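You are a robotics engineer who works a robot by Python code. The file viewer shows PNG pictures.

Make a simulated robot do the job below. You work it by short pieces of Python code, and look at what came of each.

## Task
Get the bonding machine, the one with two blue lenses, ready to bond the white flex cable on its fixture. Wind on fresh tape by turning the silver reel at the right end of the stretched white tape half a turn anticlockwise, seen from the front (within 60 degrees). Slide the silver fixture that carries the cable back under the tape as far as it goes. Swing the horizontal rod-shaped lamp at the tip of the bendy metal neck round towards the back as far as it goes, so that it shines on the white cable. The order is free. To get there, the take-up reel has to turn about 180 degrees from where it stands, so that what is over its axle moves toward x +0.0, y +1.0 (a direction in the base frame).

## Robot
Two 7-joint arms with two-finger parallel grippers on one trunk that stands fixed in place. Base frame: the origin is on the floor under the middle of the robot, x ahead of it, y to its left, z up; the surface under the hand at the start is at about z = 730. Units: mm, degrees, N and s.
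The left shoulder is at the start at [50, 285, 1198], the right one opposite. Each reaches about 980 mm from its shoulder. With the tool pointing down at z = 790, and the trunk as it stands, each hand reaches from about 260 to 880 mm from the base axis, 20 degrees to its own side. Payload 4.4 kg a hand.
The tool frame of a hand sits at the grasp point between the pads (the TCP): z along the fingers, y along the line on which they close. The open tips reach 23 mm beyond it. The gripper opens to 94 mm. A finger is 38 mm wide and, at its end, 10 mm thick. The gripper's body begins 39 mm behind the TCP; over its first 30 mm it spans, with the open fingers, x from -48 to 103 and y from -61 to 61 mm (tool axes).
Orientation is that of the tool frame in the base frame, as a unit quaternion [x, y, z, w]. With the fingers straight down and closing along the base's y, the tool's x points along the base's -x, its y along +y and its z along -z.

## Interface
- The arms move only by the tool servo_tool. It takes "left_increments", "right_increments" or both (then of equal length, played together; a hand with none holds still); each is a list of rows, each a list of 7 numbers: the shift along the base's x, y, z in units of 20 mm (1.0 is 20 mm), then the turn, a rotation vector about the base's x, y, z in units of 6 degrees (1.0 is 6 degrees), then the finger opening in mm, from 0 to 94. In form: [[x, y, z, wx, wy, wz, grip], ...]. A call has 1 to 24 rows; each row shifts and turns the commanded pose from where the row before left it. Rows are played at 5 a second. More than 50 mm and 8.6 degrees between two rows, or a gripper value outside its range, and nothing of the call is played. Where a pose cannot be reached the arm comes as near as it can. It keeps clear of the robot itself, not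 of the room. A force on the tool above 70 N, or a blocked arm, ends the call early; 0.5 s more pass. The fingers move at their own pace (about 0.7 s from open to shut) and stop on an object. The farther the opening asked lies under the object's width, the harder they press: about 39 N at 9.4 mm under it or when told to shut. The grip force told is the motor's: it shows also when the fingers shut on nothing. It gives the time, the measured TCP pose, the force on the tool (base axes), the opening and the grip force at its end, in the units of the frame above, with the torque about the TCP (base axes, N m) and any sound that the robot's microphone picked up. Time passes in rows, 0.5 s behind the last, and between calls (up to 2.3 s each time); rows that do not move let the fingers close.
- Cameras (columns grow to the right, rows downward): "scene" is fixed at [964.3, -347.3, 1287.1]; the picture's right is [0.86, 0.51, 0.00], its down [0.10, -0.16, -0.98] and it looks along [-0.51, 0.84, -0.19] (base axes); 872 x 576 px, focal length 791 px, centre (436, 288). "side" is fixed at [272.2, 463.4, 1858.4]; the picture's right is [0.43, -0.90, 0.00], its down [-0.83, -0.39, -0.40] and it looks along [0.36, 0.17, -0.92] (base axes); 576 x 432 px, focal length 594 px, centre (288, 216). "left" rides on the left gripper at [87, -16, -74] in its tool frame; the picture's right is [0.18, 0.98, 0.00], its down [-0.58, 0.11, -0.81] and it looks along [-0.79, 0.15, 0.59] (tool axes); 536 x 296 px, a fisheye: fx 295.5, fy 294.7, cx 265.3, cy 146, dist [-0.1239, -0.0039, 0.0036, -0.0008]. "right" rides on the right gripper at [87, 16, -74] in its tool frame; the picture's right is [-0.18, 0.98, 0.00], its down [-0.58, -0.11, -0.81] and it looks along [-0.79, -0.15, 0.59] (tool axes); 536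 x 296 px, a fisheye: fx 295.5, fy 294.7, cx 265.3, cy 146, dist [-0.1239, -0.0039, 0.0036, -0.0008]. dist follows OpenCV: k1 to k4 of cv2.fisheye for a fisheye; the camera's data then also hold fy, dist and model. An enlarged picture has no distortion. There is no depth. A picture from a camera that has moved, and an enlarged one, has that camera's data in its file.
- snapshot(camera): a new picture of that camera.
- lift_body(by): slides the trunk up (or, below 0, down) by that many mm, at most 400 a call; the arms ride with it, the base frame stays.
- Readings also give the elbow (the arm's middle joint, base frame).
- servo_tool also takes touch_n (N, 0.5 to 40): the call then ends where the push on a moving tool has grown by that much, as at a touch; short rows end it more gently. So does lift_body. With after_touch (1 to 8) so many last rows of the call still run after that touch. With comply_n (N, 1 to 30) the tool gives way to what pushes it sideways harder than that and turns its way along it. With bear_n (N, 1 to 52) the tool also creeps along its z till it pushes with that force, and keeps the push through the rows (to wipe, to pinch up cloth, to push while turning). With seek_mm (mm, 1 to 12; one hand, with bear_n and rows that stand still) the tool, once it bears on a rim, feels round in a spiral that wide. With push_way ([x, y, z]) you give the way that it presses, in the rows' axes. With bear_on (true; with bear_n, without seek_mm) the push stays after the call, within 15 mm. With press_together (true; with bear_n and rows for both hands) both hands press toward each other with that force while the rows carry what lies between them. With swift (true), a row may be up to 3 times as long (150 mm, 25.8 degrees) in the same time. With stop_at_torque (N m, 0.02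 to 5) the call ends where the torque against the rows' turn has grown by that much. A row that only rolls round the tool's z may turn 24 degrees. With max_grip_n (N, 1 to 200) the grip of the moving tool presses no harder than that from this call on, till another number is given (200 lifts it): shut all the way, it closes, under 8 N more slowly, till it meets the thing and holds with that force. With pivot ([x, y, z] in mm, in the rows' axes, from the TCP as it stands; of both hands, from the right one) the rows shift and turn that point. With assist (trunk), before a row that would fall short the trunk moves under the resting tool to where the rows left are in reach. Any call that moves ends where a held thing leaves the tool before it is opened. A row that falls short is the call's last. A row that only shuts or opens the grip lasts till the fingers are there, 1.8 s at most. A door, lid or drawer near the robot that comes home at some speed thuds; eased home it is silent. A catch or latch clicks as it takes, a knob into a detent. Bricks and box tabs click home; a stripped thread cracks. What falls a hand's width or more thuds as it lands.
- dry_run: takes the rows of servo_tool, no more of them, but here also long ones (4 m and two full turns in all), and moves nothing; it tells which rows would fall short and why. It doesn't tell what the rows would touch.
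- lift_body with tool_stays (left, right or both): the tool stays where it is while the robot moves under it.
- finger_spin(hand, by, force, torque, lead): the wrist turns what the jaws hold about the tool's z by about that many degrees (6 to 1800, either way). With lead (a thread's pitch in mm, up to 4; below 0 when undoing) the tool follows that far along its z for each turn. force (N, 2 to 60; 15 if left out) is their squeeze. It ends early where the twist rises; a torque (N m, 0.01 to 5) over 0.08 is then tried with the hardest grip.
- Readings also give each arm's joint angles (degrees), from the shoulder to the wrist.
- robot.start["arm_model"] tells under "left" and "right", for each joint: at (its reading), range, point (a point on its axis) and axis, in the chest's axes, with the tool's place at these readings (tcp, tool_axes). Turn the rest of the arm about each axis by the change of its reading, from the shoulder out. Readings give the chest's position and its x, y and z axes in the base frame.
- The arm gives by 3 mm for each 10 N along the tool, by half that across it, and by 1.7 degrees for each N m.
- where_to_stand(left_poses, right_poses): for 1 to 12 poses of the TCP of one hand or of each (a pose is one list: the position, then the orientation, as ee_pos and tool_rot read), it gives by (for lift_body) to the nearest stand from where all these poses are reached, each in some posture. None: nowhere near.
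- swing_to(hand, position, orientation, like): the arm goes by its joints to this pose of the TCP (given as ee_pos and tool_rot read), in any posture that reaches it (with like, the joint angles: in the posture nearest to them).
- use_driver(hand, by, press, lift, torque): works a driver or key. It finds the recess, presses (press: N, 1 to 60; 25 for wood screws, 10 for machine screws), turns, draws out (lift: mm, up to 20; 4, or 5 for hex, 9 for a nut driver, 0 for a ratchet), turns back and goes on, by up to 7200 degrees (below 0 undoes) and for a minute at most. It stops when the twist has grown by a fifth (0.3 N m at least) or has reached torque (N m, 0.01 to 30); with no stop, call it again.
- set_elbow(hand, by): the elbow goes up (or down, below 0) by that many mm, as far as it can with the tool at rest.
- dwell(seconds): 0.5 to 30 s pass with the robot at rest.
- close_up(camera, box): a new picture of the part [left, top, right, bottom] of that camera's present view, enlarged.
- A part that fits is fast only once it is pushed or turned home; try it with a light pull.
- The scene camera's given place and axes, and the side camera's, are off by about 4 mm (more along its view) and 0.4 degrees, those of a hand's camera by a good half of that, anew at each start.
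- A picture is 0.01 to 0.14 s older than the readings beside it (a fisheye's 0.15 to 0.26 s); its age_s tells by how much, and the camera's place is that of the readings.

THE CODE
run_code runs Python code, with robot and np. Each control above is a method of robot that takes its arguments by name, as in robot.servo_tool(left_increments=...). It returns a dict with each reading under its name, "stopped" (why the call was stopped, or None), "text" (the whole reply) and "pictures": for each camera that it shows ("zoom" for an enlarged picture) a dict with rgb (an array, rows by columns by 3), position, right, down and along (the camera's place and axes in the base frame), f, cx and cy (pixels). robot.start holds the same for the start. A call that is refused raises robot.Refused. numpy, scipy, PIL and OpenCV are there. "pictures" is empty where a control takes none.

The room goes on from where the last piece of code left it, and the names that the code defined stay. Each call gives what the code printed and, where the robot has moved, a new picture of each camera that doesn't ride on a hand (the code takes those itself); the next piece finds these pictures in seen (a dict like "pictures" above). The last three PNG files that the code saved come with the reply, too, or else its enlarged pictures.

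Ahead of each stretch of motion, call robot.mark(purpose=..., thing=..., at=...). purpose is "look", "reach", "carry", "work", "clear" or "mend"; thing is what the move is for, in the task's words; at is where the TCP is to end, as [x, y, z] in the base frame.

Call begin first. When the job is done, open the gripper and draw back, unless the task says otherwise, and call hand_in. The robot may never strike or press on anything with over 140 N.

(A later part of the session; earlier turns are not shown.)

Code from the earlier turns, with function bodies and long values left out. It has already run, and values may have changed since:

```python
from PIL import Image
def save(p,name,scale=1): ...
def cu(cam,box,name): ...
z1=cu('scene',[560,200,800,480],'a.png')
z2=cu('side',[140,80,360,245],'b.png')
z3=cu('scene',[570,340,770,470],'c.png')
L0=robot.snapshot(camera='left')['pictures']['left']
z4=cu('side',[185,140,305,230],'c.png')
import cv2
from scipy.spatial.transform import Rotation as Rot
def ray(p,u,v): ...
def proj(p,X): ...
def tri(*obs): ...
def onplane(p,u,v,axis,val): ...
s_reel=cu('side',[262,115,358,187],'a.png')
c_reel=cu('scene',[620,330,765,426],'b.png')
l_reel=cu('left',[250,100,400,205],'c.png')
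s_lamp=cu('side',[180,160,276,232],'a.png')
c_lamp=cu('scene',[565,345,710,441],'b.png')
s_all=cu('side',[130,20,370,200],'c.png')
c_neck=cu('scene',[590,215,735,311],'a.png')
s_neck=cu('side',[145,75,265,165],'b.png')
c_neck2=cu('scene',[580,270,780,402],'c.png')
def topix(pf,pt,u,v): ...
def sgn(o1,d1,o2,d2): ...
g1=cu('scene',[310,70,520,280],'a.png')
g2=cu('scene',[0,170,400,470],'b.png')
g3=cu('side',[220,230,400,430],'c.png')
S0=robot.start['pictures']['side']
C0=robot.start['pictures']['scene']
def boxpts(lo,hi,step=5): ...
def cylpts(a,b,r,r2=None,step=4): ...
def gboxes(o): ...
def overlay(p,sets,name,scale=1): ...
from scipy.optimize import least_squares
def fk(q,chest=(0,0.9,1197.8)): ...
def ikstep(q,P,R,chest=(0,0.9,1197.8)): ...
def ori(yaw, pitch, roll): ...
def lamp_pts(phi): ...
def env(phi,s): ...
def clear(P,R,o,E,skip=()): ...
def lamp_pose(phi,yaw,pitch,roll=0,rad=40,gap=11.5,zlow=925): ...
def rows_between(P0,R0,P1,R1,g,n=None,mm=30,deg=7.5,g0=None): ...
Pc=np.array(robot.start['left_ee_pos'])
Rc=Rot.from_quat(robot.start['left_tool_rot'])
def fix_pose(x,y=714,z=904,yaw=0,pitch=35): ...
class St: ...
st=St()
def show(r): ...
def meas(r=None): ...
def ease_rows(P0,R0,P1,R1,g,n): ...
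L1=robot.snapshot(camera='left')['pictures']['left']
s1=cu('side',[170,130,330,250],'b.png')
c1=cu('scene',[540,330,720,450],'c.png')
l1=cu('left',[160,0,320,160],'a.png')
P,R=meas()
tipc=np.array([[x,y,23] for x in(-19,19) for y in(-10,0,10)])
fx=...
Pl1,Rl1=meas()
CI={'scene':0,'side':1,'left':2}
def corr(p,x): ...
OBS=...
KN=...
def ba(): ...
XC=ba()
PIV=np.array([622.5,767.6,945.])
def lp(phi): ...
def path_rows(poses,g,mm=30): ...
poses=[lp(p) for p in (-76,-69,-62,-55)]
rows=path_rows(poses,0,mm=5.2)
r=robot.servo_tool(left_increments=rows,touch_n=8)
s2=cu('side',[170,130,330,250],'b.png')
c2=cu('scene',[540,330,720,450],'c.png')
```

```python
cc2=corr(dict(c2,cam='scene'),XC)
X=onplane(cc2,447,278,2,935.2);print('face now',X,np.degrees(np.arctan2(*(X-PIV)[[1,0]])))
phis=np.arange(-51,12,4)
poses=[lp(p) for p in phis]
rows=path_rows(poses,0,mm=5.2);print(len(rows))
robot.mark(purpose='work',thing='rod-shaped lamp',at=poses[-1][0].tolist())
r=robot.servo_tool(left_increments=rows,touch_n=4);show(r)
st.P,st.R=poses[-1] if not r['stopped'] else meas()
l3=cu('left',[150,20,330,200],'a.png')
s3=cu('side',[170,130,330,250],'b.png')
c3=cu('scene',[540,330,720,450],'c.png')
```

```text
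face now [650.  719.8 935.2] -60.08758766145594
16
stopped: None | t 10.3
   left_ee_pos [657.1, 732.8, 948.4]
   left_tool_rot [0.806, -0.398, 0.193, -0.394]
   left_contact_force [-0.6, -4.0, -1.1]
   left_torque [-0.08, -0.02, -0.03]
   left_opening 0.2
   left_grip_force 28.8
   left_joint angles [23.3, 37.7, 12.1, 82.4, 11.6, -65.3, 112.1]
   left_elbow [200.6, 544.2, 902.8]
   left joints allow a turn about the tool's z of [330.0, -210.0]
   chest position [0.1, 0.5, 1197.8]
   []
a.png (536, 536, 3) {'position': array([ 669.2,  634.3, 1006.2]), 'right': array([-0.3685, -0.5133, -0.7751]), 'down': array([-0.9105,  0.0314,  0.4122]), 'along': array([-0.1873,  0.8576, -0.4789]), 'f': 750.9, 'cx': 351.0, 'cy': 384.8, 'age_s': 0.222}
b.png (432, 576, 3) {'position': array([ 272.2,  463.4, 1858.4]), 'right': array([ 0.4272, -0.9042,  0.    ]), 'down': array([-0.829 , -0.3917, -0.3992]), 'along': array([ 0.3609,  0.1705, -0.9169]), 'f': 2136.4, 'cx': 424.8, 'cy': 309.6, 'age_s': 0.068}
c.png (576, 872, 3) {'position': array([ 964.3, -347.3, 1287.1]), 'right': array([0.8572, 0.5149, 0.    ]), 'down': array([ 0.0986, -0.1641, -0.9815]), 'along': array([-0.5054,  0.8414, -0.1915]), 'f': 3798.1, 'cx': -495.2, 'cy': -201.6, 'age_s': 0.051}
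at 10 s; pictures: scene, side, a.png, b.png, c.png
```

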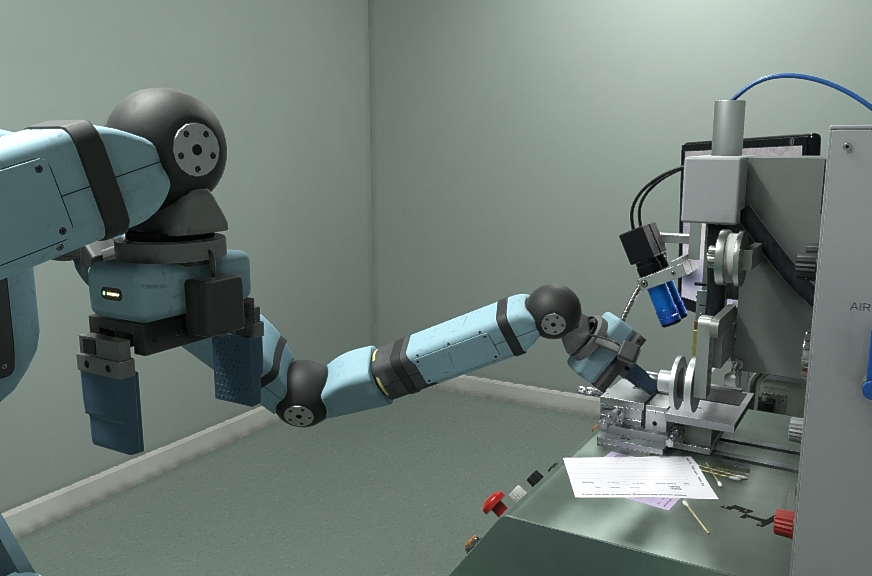

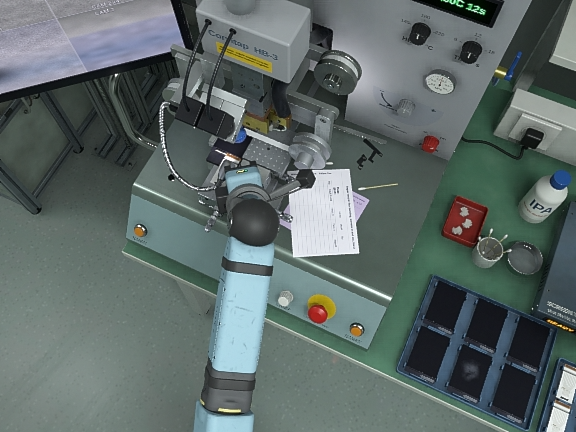

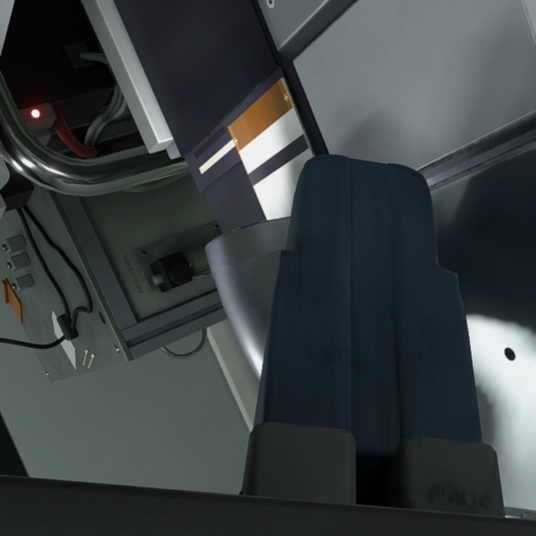

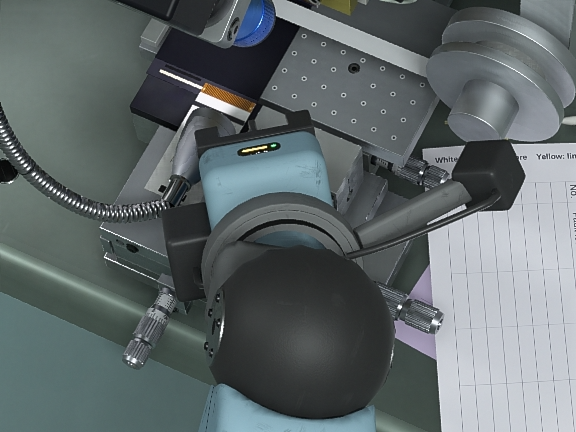

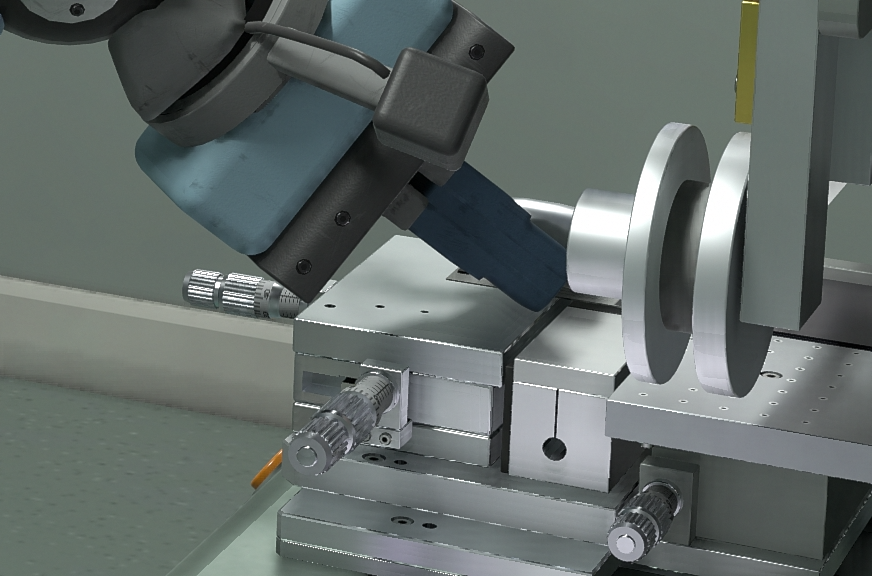

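```python
print(st.P, clear(*lp(13),0,env(9,-3)))
poses=[lp(p) for p in (10,11,12,13)]
rows=path_rows(poses,0,mm=5.2)
robot.mark(purpose='work',thing='rod-shaped lamp',at=poses[-1][0].tolist())
r=robot.servo_tool(left_increments=rows,touch_n=3);show(r)
st.P,st.R=poses[-1] if not r['stopped'] else meas()
s4=cu('side',[170,130,330,250],'b.png')
d=np.abs(s4['rgb'].astype(int)-s3['rgb']).sum(2).clip(0,255).astype(np.uint8);Image.fromarray(d).resize((1152,864)).save('c.png')
```

```text
[655.9795009  732.67786479 948.04032147] {'lamp': (-1.2, 'tip-'), 'fix': (7.0, 'tip+'), 'micR': (20.4, 'rail'), 'knob': (23.7, 'cam'), 'neck': (24.2, 'fing+')}
stopped: stopped in row 4 (left hand): the force on the tool changed by as much as was asked; the commanded pose now lies on the row's line, as far along as the tool got | t 11.9
   left_ee_pos [656.5, 734.4, 948.0]
   left_tool_rot [0.808, -0.394, 0.193, -0.393]
   left_contact_force [2.5, -1.7, 2.2]
   left_torque [0.05, -0.01, -0.06]
   left_opening 0.2
   left_grip_force 29.7
   left_joint angles [23.7, 37.5, 12.2, 82.0, 11.2, -65.4, 112.3]
   left_elbow [200.6, 545.2, 902.0]
   left joints allow a turn about the tool's z of [330.0, -210.0]
   chest position [0.1, 0.5, 1197.9]
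   ["stopped in row 4 (left hand): the force on the tool changed by as much as was asked; the commanded pose now lies on the row's line, as far along as the tool got"]
b.png (432, 576, 3) {'position': array([ 272.2,  463.4, 1858.4]), 'right': array([ 0.4272, -0.9042,  0.    ]), 'down': array([-0.829 , -0.3917, -0.3992]), 'along': array([ 0.3609,  0.1705, -0.9169]), 'f': 2136.4, 'cx': 424.8, 'cy': 309.6, 'age_s': 0.064}
at 12 s; pictures: scene, side, b.png, c.png
```

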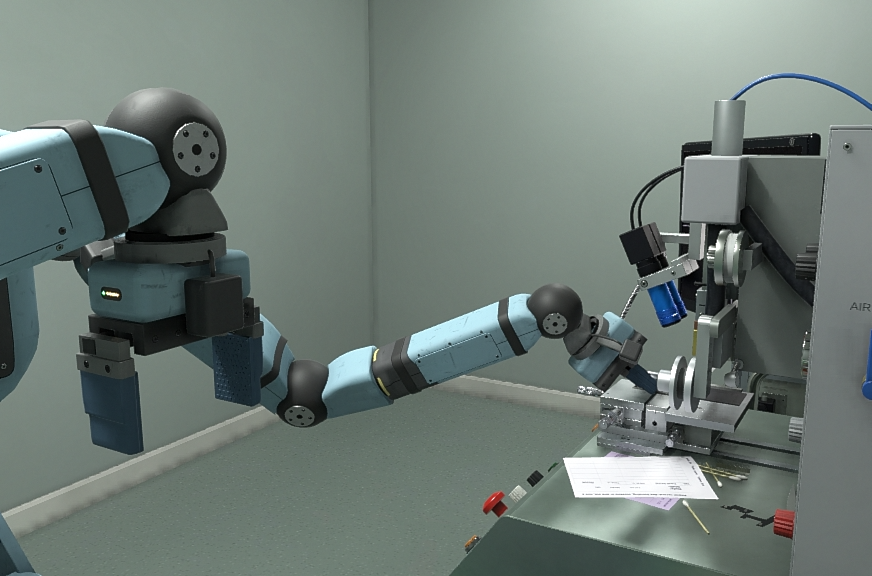

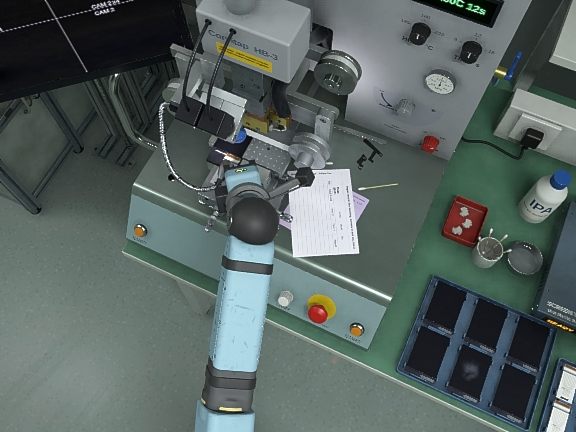

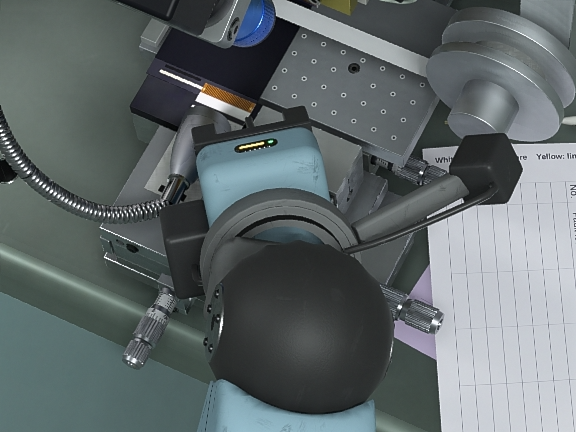

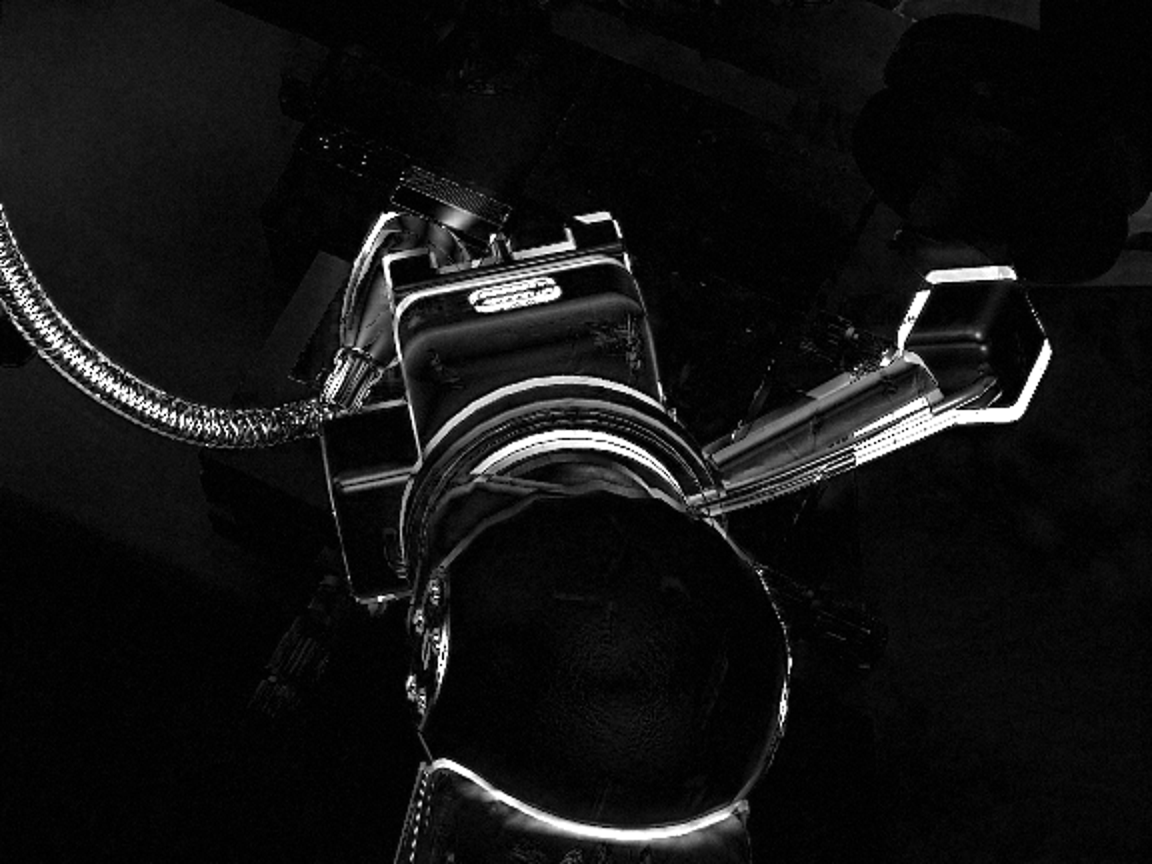

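```python
def shift(a,b,box):
    x0,y0,x1,y1=box
    A=cv2.cvtColor(a['rgb'],cv2.COLOR_RGB2GRAY)[y0:y1,x0:x1].astype(np.float32);B=cv2.cvtColor(b['rgb'],cv2.COLOR_RGB2GRAY)[y0:y1,x0:x1].astype(np.float32)
    M=np.eye(2,3,dtype=np.float32)
    c,M=cv2.findTransformECC(A,B,M,cv2.MOTION_TRANSLATION,(3,200,1e-6),None,3)
    return M[:,2].round(2),round(c,3)
for n,b in (('s2',s2),('s3',s3),('s4',s4)):
    print(n,'neck tip',shift(s1,b,(110,200,155,226)),'neck mid',shift(s1,b,(10,140,70,210)),'plate',shift(s1,b,(300,50,400,100)))
im=np.hstack([cv2.resize(s['rgb'][90:240,130:250],None,fx=4,fy=4,interpolation=cv2.INTER_CUBIC) for s in (s1,s3,s4)]);Image.fromarray(im).save('a.png')
s5=cu('side',[180,140,276,212],'b.png')
l4=cu('left',[150,20,330,200],'c.png')
```

```text
s2 neck tip (array([ 6.49, -1.17], dtype=float32), 0.862) neck mid (array([1.5 , 0.57], dtype=float32), 0.946) plate (array([ 0.03, -0.01], dtype=float32), 0.994)
s3 neck tip (array([-0.12, -0.5 ], dtype=float32), 0.798) neck mid (array([1.52, 0.89], dtype=float32), 0.881) plate (array([ 0.02, -0.09], dtype=float32), 0.978)
s4 neck tip (array([ 0.2 , -0.05], dtype=float32), 0.746) neck mid (array([-1.4 ,  1.14], dtype=float32), 0.831) plate (array([ 0.01, -0.04], dtype=float32), 0.983)
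b.png (432, 576, 3) {'position': array([ 272.2,  463.4, 1858.4]), 'right': array([ 0.4272, -0.9042,  0.    ]), 'down': array([-0.829 , -0.3917, -0.3992]), 'along': array([ 0.3609,  0.1705, -0.9169]), 'f': 3560.7, 'cx': 648.0, 'cy': 456.0, 'age_s': 0.064}
c.png (536, 536, 3) {'position': array([ 672.6,  635.9, 1006.6]), 'right': array([-0.3633, -0.5199, -0.7731]), 'down': array([-0.9114,  0.026 ,  0.4108]), 'along': array([-0.1935,  0.8538, -0.4832]), 'f': 750.9, 'cx': 351.0, 'cy': 384.8, 'age_s': 0.218}
at 12 s; pictures: a.png, b.png, c.png
```

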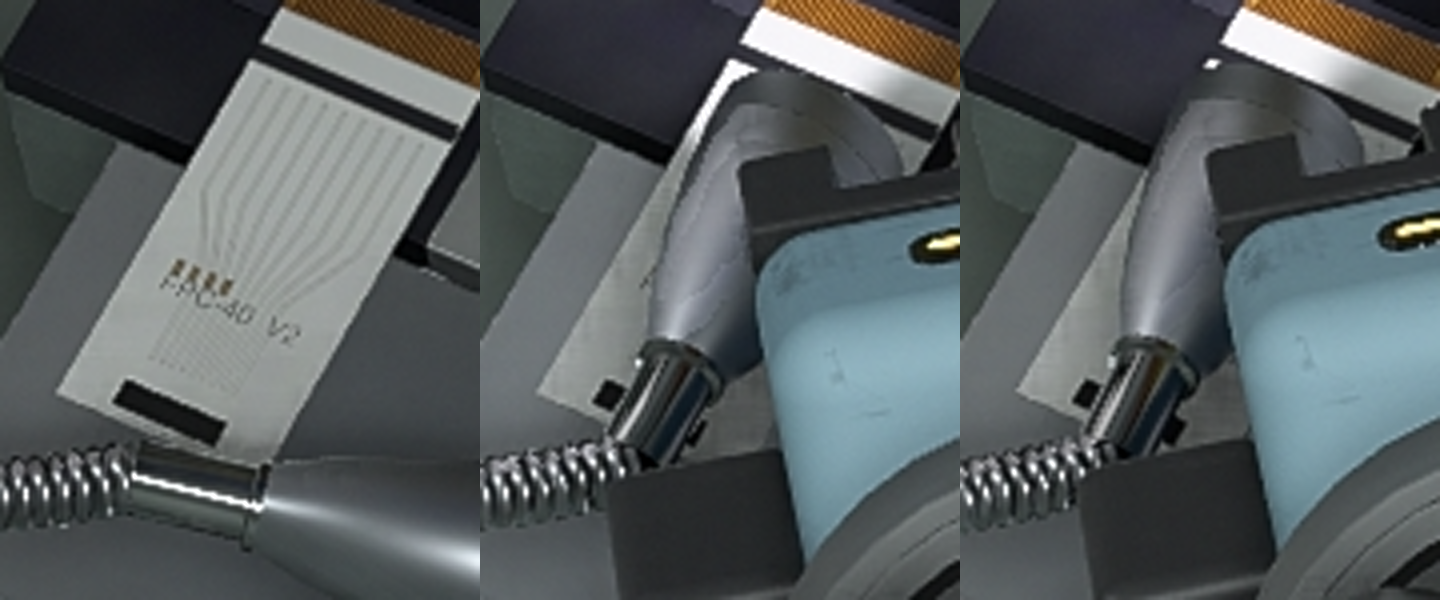

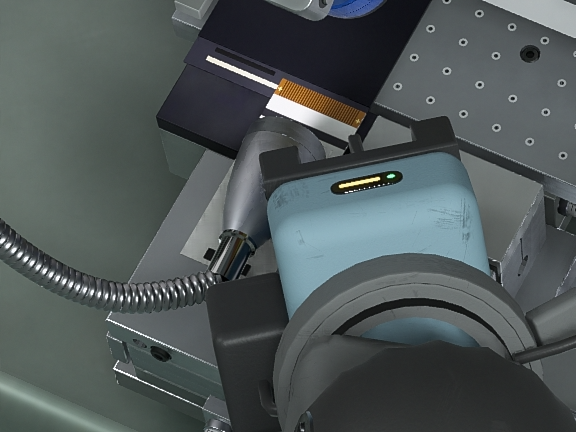

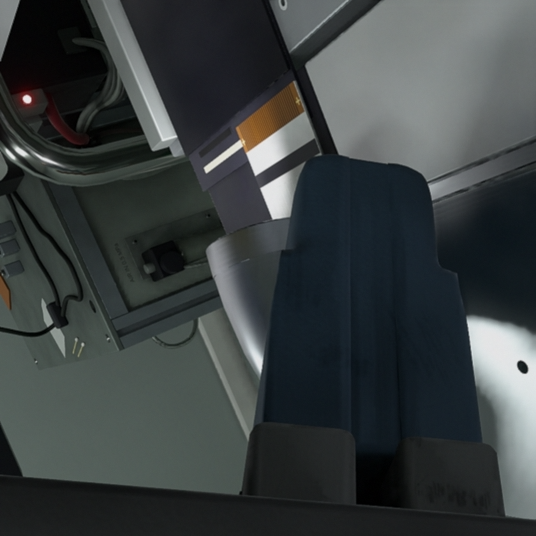

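```python
print(st.P,lp(13)[0], clear(*lp(22),0,env(19,-3)))
poses=[lp(p) for p in np.arange(13.5,22.1,1.2)]
rows=path_rows(poses,0,mm=5.2)
robot.mark(purpose='work',thing='rod-shaped lamp',at=poses[-1][0].tolist())
r=robot.servo_tool(left_increments=rows,touch_n=7);show(r)
st.P,st.R=poses[-1] if not r['stopped'] else meas()
s6=cu('side',[180,140,276,212],'b.png')
im=np.hstack([cv2.resize(s['rgb'][80:330,120:340],None,fx=3,fy=3,interpolation=cv2.INTER_CUBIC) for s in (s5,s6)]);Image.fromarray(im).save('a.png')
l5=cu('left',[150,20,330,200],'c.png')
```

```text
[656.5 734.4 948. ] [656.75635266 735.43962994 948.04032147] {'lamp': (-0.6, 'tip-'), 'fix': (7.0, 'tip+'), 'micR': (17.1, 'rail'), 'knob': (17.8, 'cam'), 'neck': (19.9, 'fing+')}
stopped: None | t 13.8
   left_ee_pos [656.7, 739.3, 949.3]
   left_tool_rot [0.815, -0.38, 0.185, -0.397]
   left_contact_force [0.2, -7.4, 0.7]
   left_torque [-0.05, 0.01, -0.05]
   left_opening 0.2
   left_grip_force 29.0
   left_joint angles [24.3, 37.3, 12.4, 81.2, 9.5, -65.6, 113.6]
   left_elbow [204.5, 541.5, 904.2]
   left joints allow a turn about the tool's z of [330.0, -220.0]
   chest position [-0.3, -1.6, 1196.9]
   []
b.png (432, 576, 3) {'position': array([ 272.2,  463.4, 1858.4]), 'right': array([ 0.4272, -0.9042,  0.    ]), 'down': array([-0.829 , -0.3917, -0.3992]), 'along': array([ 0.3609,  0.1705, -0.9169]), 'f': 3560.7, 'cx': 648.0, 'cy': 456.0, 'age_s': 0.105}
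c.png (536, 536, 3) {'position': array([ 674.2,  642.6, 1006.1]), 'right': array([-0.3458, -0.5302, -0.7742]), 'down': array([-0.9121, -0.0036,  0.4098]), 'along': array([-0.2201,  0.8478, -0.4824]), 'f': 750.9, 'cx': 351.0, 'cy': 384.8, 'age_s': 0.226}
at 14 s; pictures: scene, side, b.png, a.png, c.png
```

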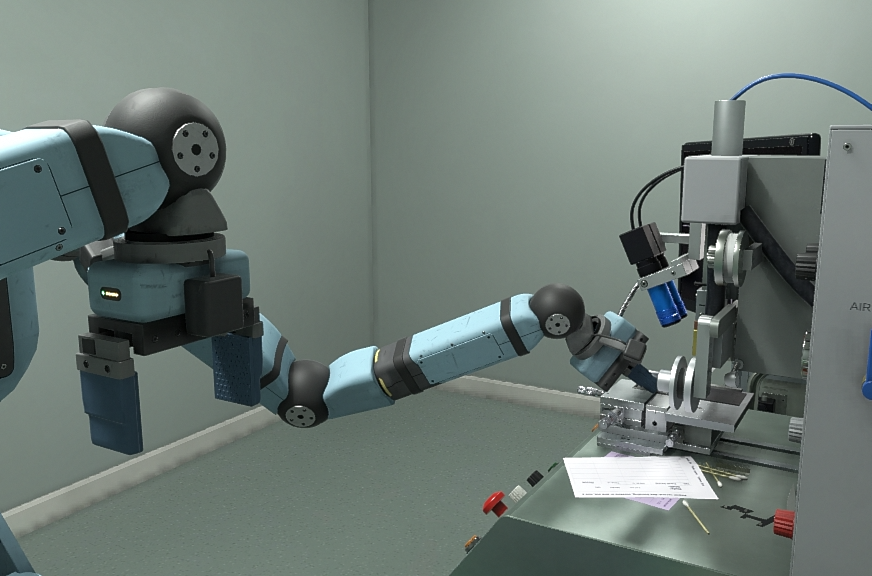

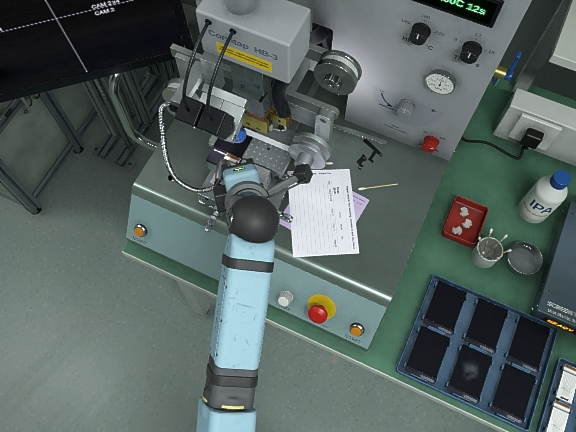

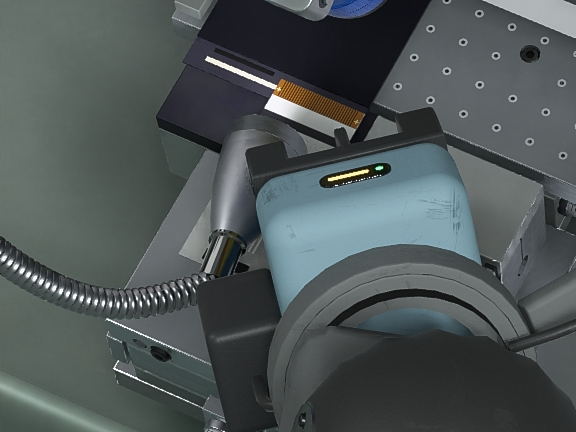

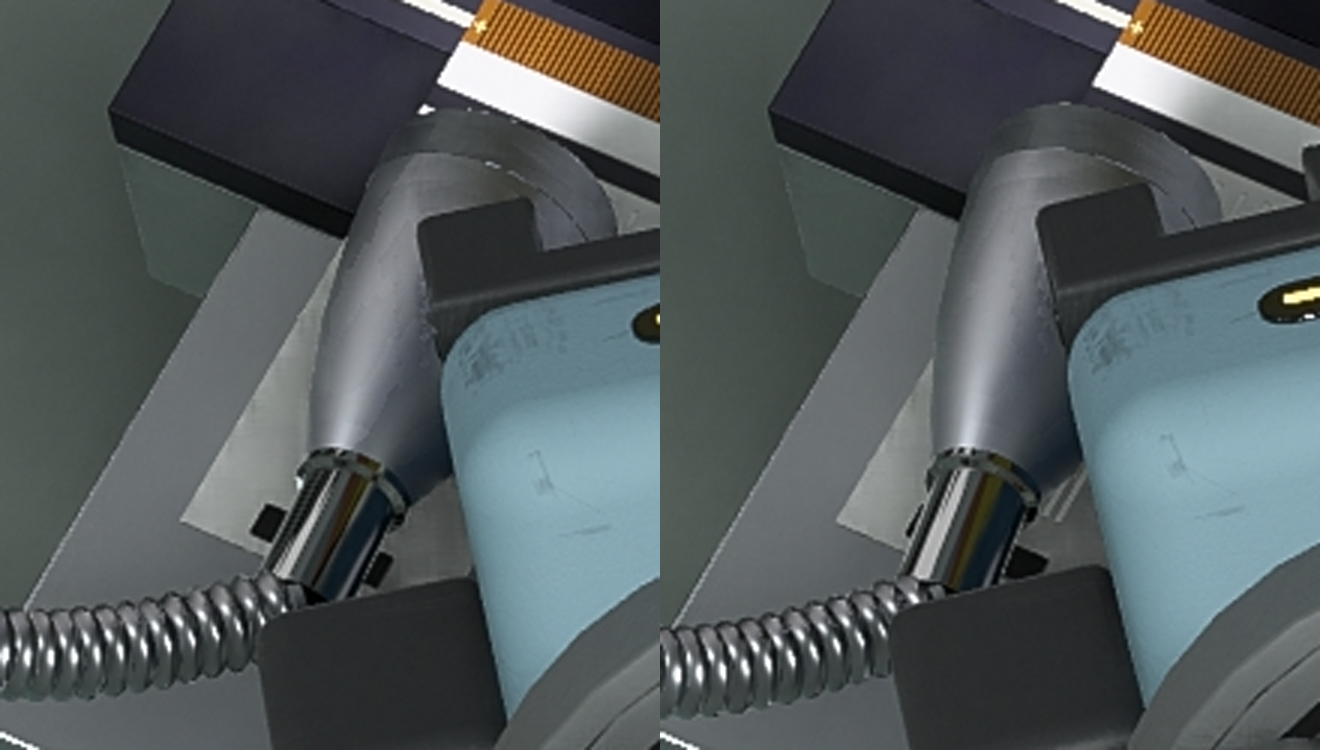

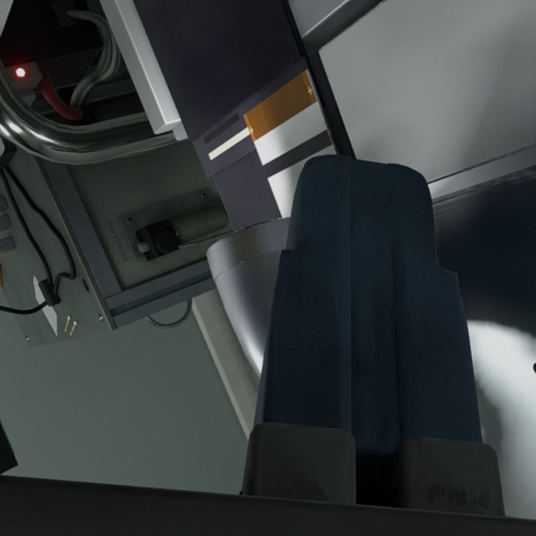

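```python
poses=[(np.array([657,733,948.]),ori(38,38,0)),(np.array([652,724,948.]),ori(35,38,0)),(np.array([640,717,949.]),ori(30,38,0))]
rows=path_rows(poses,0,mm=6)
robot.mark(purpose='clear',thing='rod-shaped lamp',at=poses[-1][0].tolist())
r=robot.servo_tool(left_increments=rows);show(r)
st.P,st.R=poses[-1]
s7=cu('side',[180,140,276,212],'b.png')
im=np.hstack([cv2.resize(s['rgb'][80:330,120:340],None,fx=3,fy=3,interpolation=cv2.INTER_CUBIC) for s in (s5,s7)]);Image.fromarray(im).save('a.png')
l6=cu('left',[100,0,330,200],'c.png')
```

```text
stopped: None | t 15.6
   left_ee_pos [638.7, 718.1, 950.6]
   left_tool_rot [0.779, -0.448, 0.216, -0.381]
   left_contact_force [0.3, 0.0, -0.4]
   left_torque [-0.01, 0.0, -0.02]
   left_opening 0.2
   left_grip_force 29.1
   left_joint angles [18.8, 38.6, 14.3, 87.2, 18.9, -64.7, 106.0]
   left_elbow [174.1, 551.3, 895.7]
   left joints allow a turn about the tool's z of [330.0, -210.0]
   chest position [0.9, 0.3, 1197.6]
   []
b.png (432, 576, 3) {'position': array([ 272.2,  463.4, 1858.4]), 'right': array([ 0.4272, -0.9042,  0.    ]), 'down': array([-0.829 , -0.3917, -0.3992]), 'along': array([ 0.3609,  0.1705, -0.9169]), 'f': 3560.7, 'cx': 648.0, 'cy': 456.0, 'age_s': 0.082}
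c.png (536, 536, 3) {'position': array([ 641.2,  618.6, 1006.6]), 'right': array([-0.4306, -0.4635, -0.7745]), 'down': array([-0.8992,  0.146 ,  0.4125]), 'along': array([-0.0781,  0.874 , -0.4796]), 'f': 510.6, 'cx': 405.2, 'cy': 390.8, 'age_s': 0.236}
at 16 s; pictures: scene, side, b.png, a.png, c.png
```

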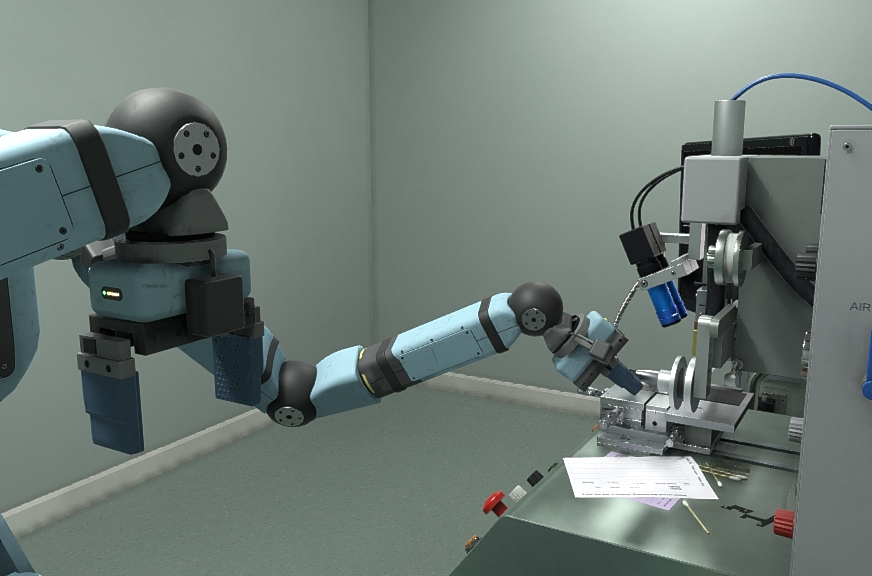

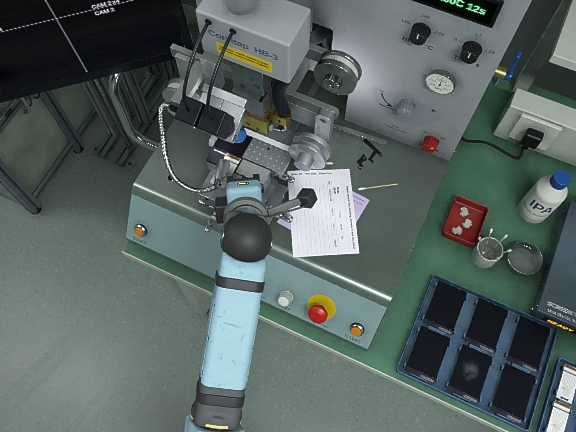

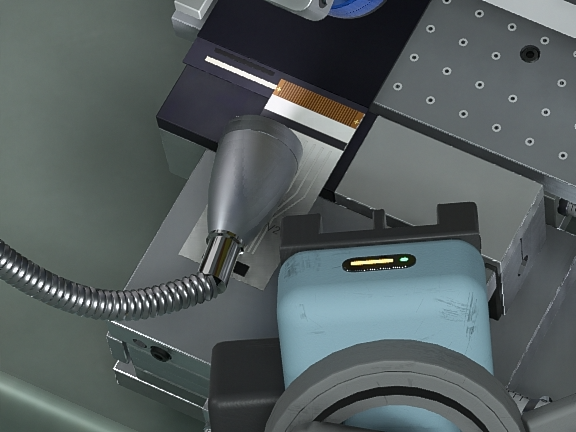

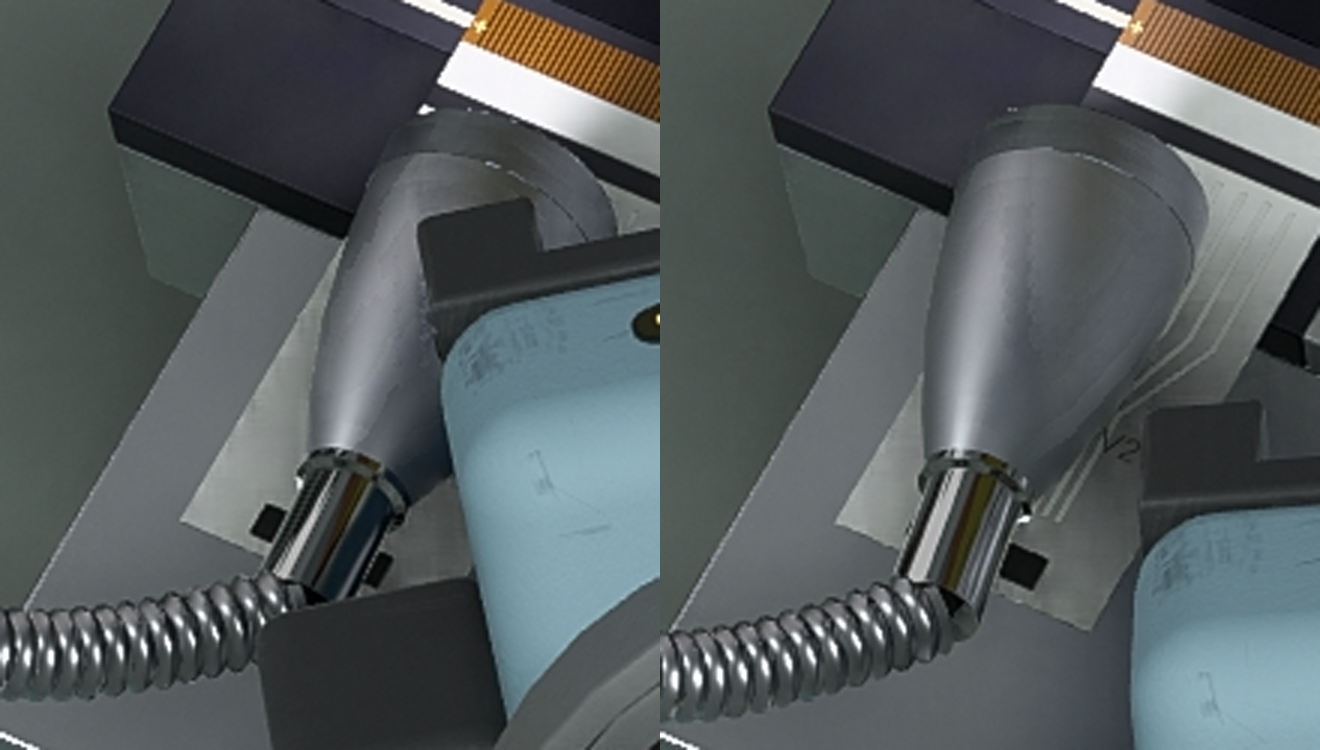

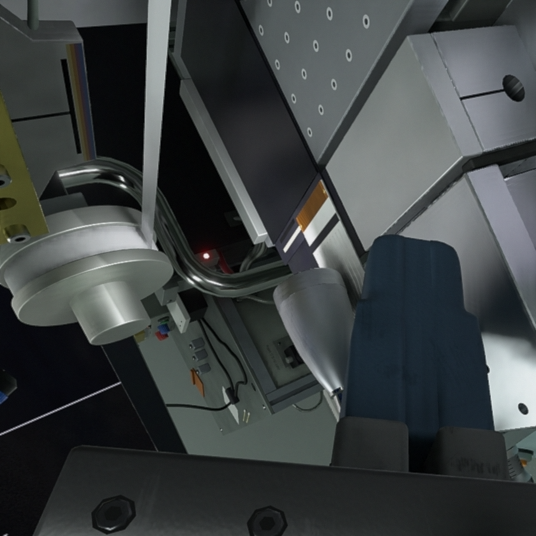

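```python
def cuq(cam,box):
    p=robot.close_up(camera=cam,box=box)['pictures']['zoom'];p['cam']=cam
    if cam=='left':p['R']=meas()[1]
    return p
def ana(a,b,name,sc=2,crop=None):
    A=cv2.cvtColor(a['rgb'],cv2.COLOR_RGB2GRAY);B=cv2.cvtColor(b['rgb'],cv2.COLOR_RGB2GRAY)
    im=np.dstack([A,B,B])
    if crop: im=im[crop[1]:crop[3],crop[0]:crop[2]]
    im=cv2.resize(im,None,fx=sc,fy=sc,interpolation=cv2.INTER_CUBIC)
    if name:Image.fromarray(im).save(name)
    return im
z2b=cuq('side',[140,80,360,245]);cn2=cuq('scene',[580,270,780,402]);s8=cuq('side',[170,130,330,250])
ana(z2,z2b,'a.png',3,(20,30,340,340));ana(c_neck2,cn2,'b.png',1.6)
Image.fromarray(np.vstack([np.hstack([ana(s1,s2,None,3,(0,70,260,240)),ana(s1,s3,None,3,(0,70,260,240))]),np.hstack([ana(s3,s4,None,3,(0,70,260,240)),ana(s4,s8,None,3,(0,70,260,240))])])).save('c.png')
```

```text
at 16 s; pictures: a.png, b.png, c.png
```

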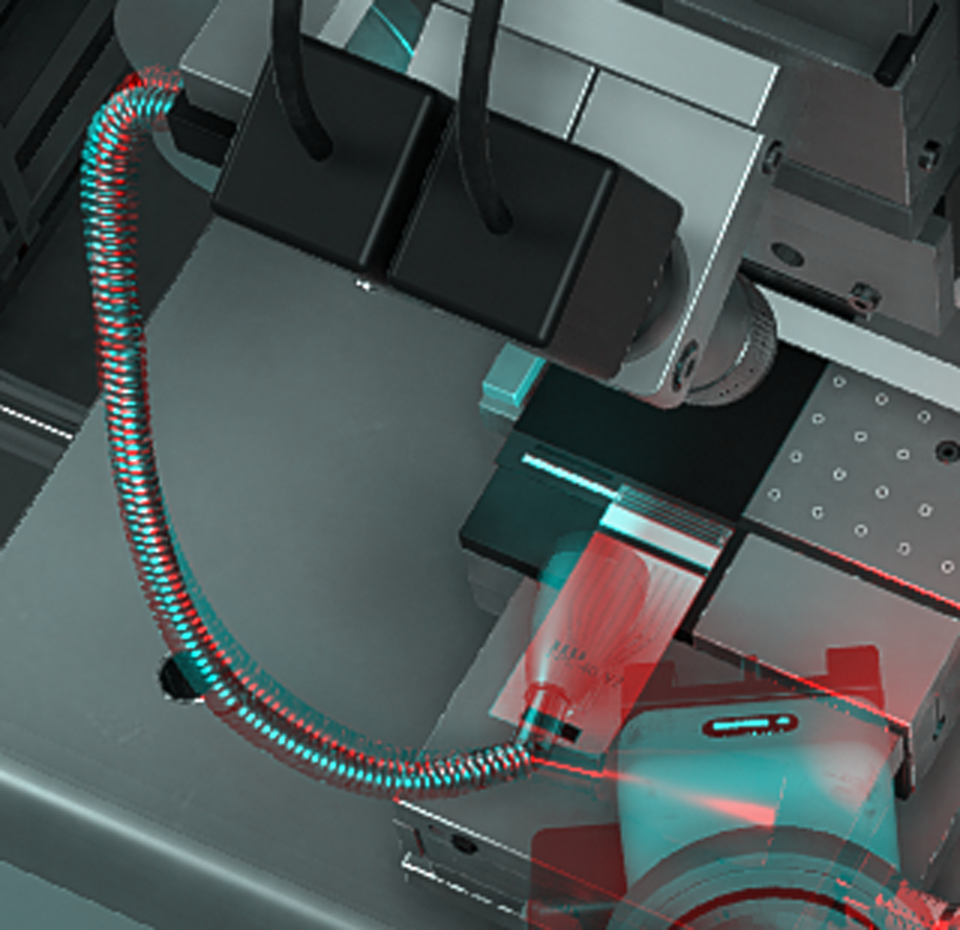

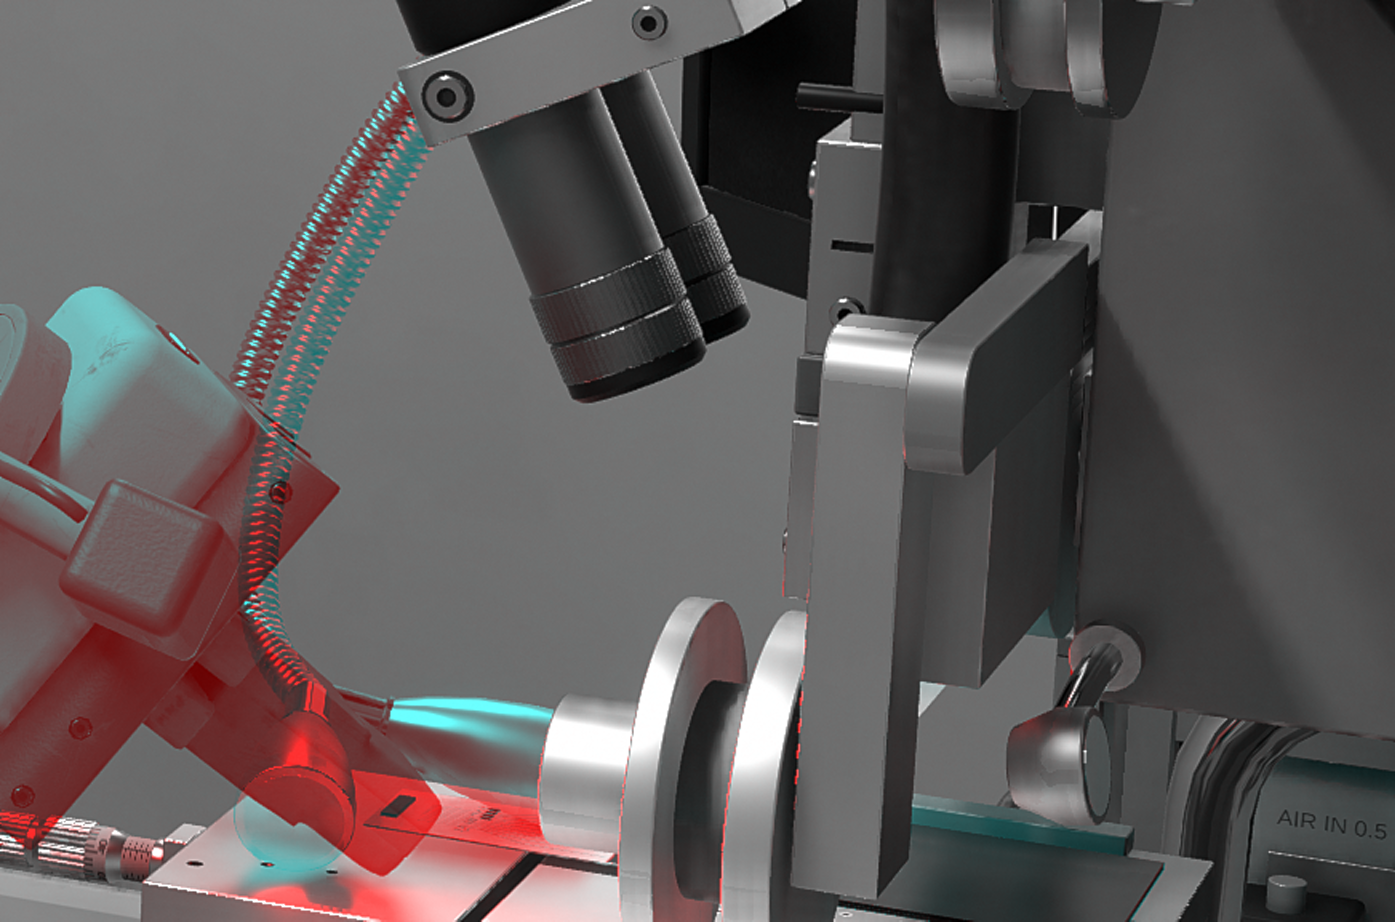

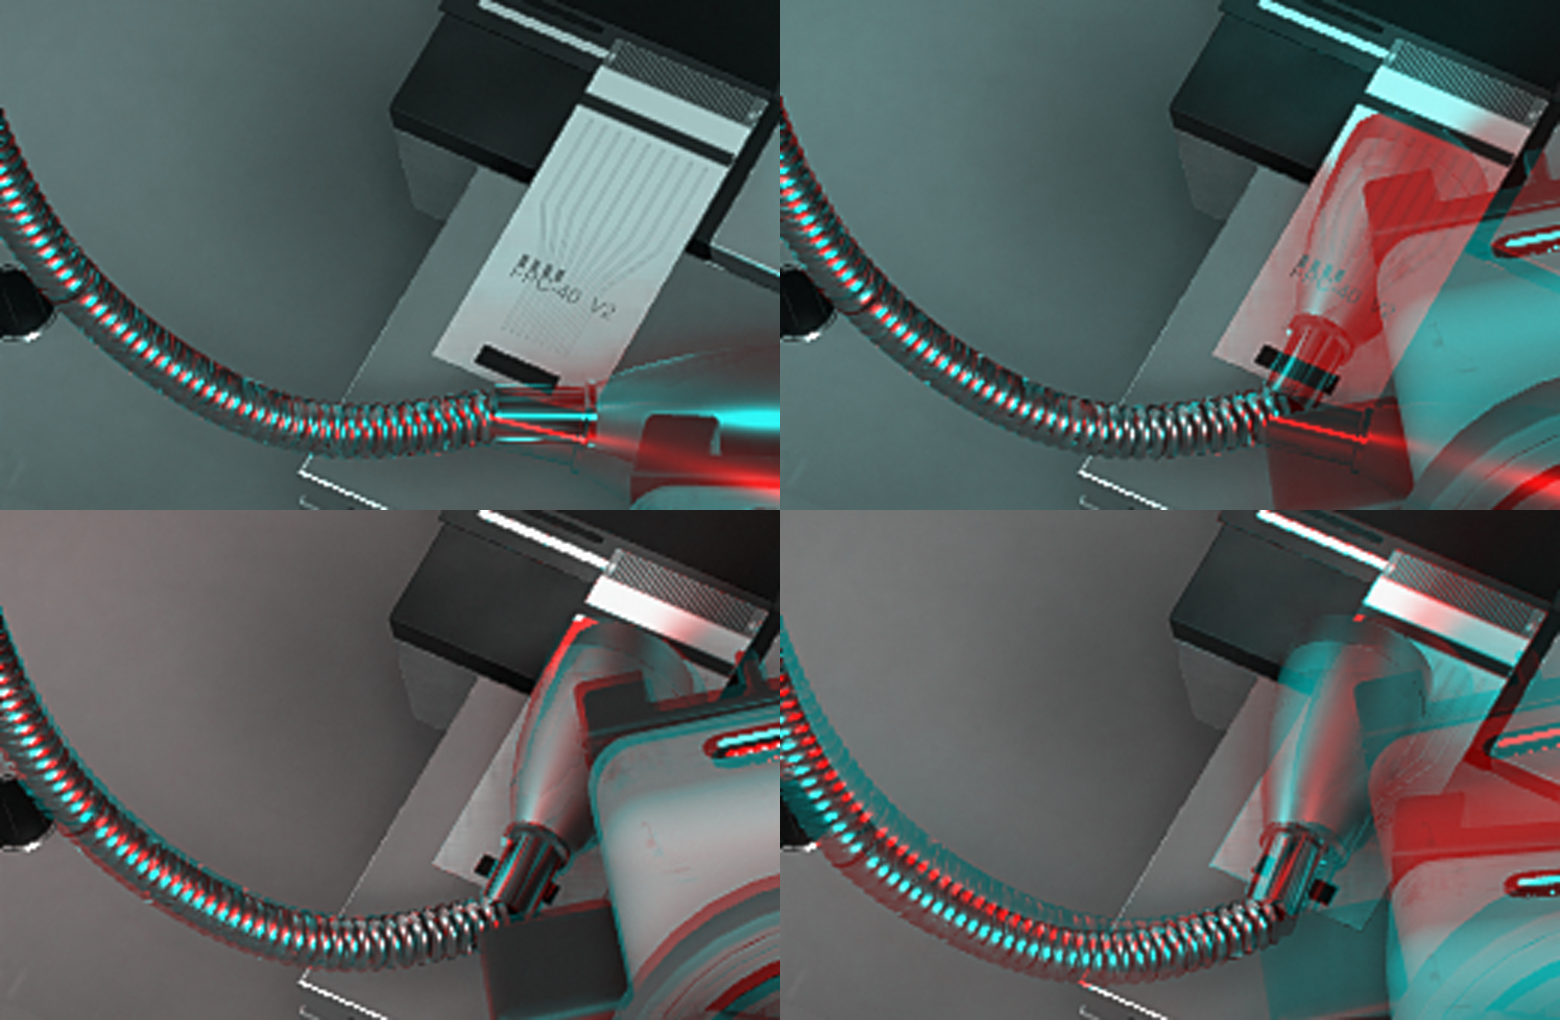

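```python
from scipy.interpolate import CubicSpline
from scipy.spatial.transform import Slerp
def smooth(poses,n):
    Ps=np.array([st.P]+[p for p,_ in poses]);Rs=Rot.concatenate([st.R]+[r for _,r in poses])
    s=np.r_[0,np.cumsum([max(np.linalg.norm(Ps[i+1]-Ps[i]),2*np.degrees((Rs[i+1]*Rs[i].inv()).magnitude())) for i in range(len(poses))])]
    cs=CubicSpline(s,Ps,bc_type='natural');sl=Slerp(s,Rs)
    v=np.ones(n)
    if n>=5:v[0]=v[-1]=0.5
    t=np.minimum(np.cumsum(v)/v.sum()*s[-1],s[-1])
    return [(cs(a),sl(a)) for a in t]
Ef=env(11,-3.3)
poses=smooth([(np.array([600,713,949.]),ori(16,38,0)),(np.array([574,714,938.]),ori(5,36,0)),fix_pose(600,y=716,z=911)],10)
ok=True
for P,R in poses:
    c=clear(P,R,0,Ef);print(P.round(0),list(c.items())[:2]);ok&=list(c.values())[0][0]>6
if ok:
    robot.mark(purpose='reach',thing='silver fixture',at=poses[-1][0].tolist())
    r=robot.servo_tool(left_increments=path_rows(poses,0));show(r);st.P,st.R=poses[-1]
    s9=cuq('side',[180,140,276,212]);save(s9,'a.png')
    cn3=cuq('scene',[580,270,780,402]);save(cn3,'b.png')
    l7=cuq('left',[100,0,380,200]);save(l7,'c.png')
```

```text
[635. 716. 949.] [('fix', (8.3, 'tip+')), ('micR', (13.5, 'tip+'))]
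[626. 715. 950.] [('fix', (8.9, 'tip+')), ('micR', (11.9, 'tip+'))]
[616. 714. 950.] [('fix', (9.0, 'tip+')), ('micR', (12.1, 'tip+'))]
[605. 713. 950.] [('fix', (8.5, 'tip+')), ('micR', (14.7, 'tip+'))]
[594. 713. 948.] [('fix', (7.2, 'tip+')), ('micF', (14.8, 'tip+'))]
[583. 713. 945.] [('fix', (12.1, 'tip+')), ('micF', (14.0, 'tip+'))]
[575. 714. 940.] [('micF', (14.7, 'tip+')), ('fix', (16.0, 'tip-'))]
[573. 715. 932.] [('micF', (12.3, 'tip-')), ('fix', (14.1, 'tip-'))]
[574. 716. 922.] [('micF', (10.0, 'tip-')), ('fix', (11.1, 'tip-'))]
[575. 716. 916.] [('fix', (9.9, 'tip-')), ('micF', (10.0, 'tip-'))]
stopped: None | t 17.9
   left_ee_pos [574.7, 715.6, 916.6]
   left_tool_rot [0.629, -0.626, 0.326, -0.327]
   left_contact_force [0.0, -0.2, 0.4]
   left_torque [0.02, 0.0, 0.0]
   left_opening 0.2
   left_grip_force 29.2
   left_joint angles [1.7, 44.8, 23.2, 89.4, 58.9, -54.8, 69.7]
   left_elbow [76.9, 583.3, 903.7]
   left joints allow a turn about the tool's z of [260.0, -220.0]
   chest position [0.7, 0.3, 1197.2]
   []
at 18 s; pictures: scene, side, a.png, b.png, c.png
```

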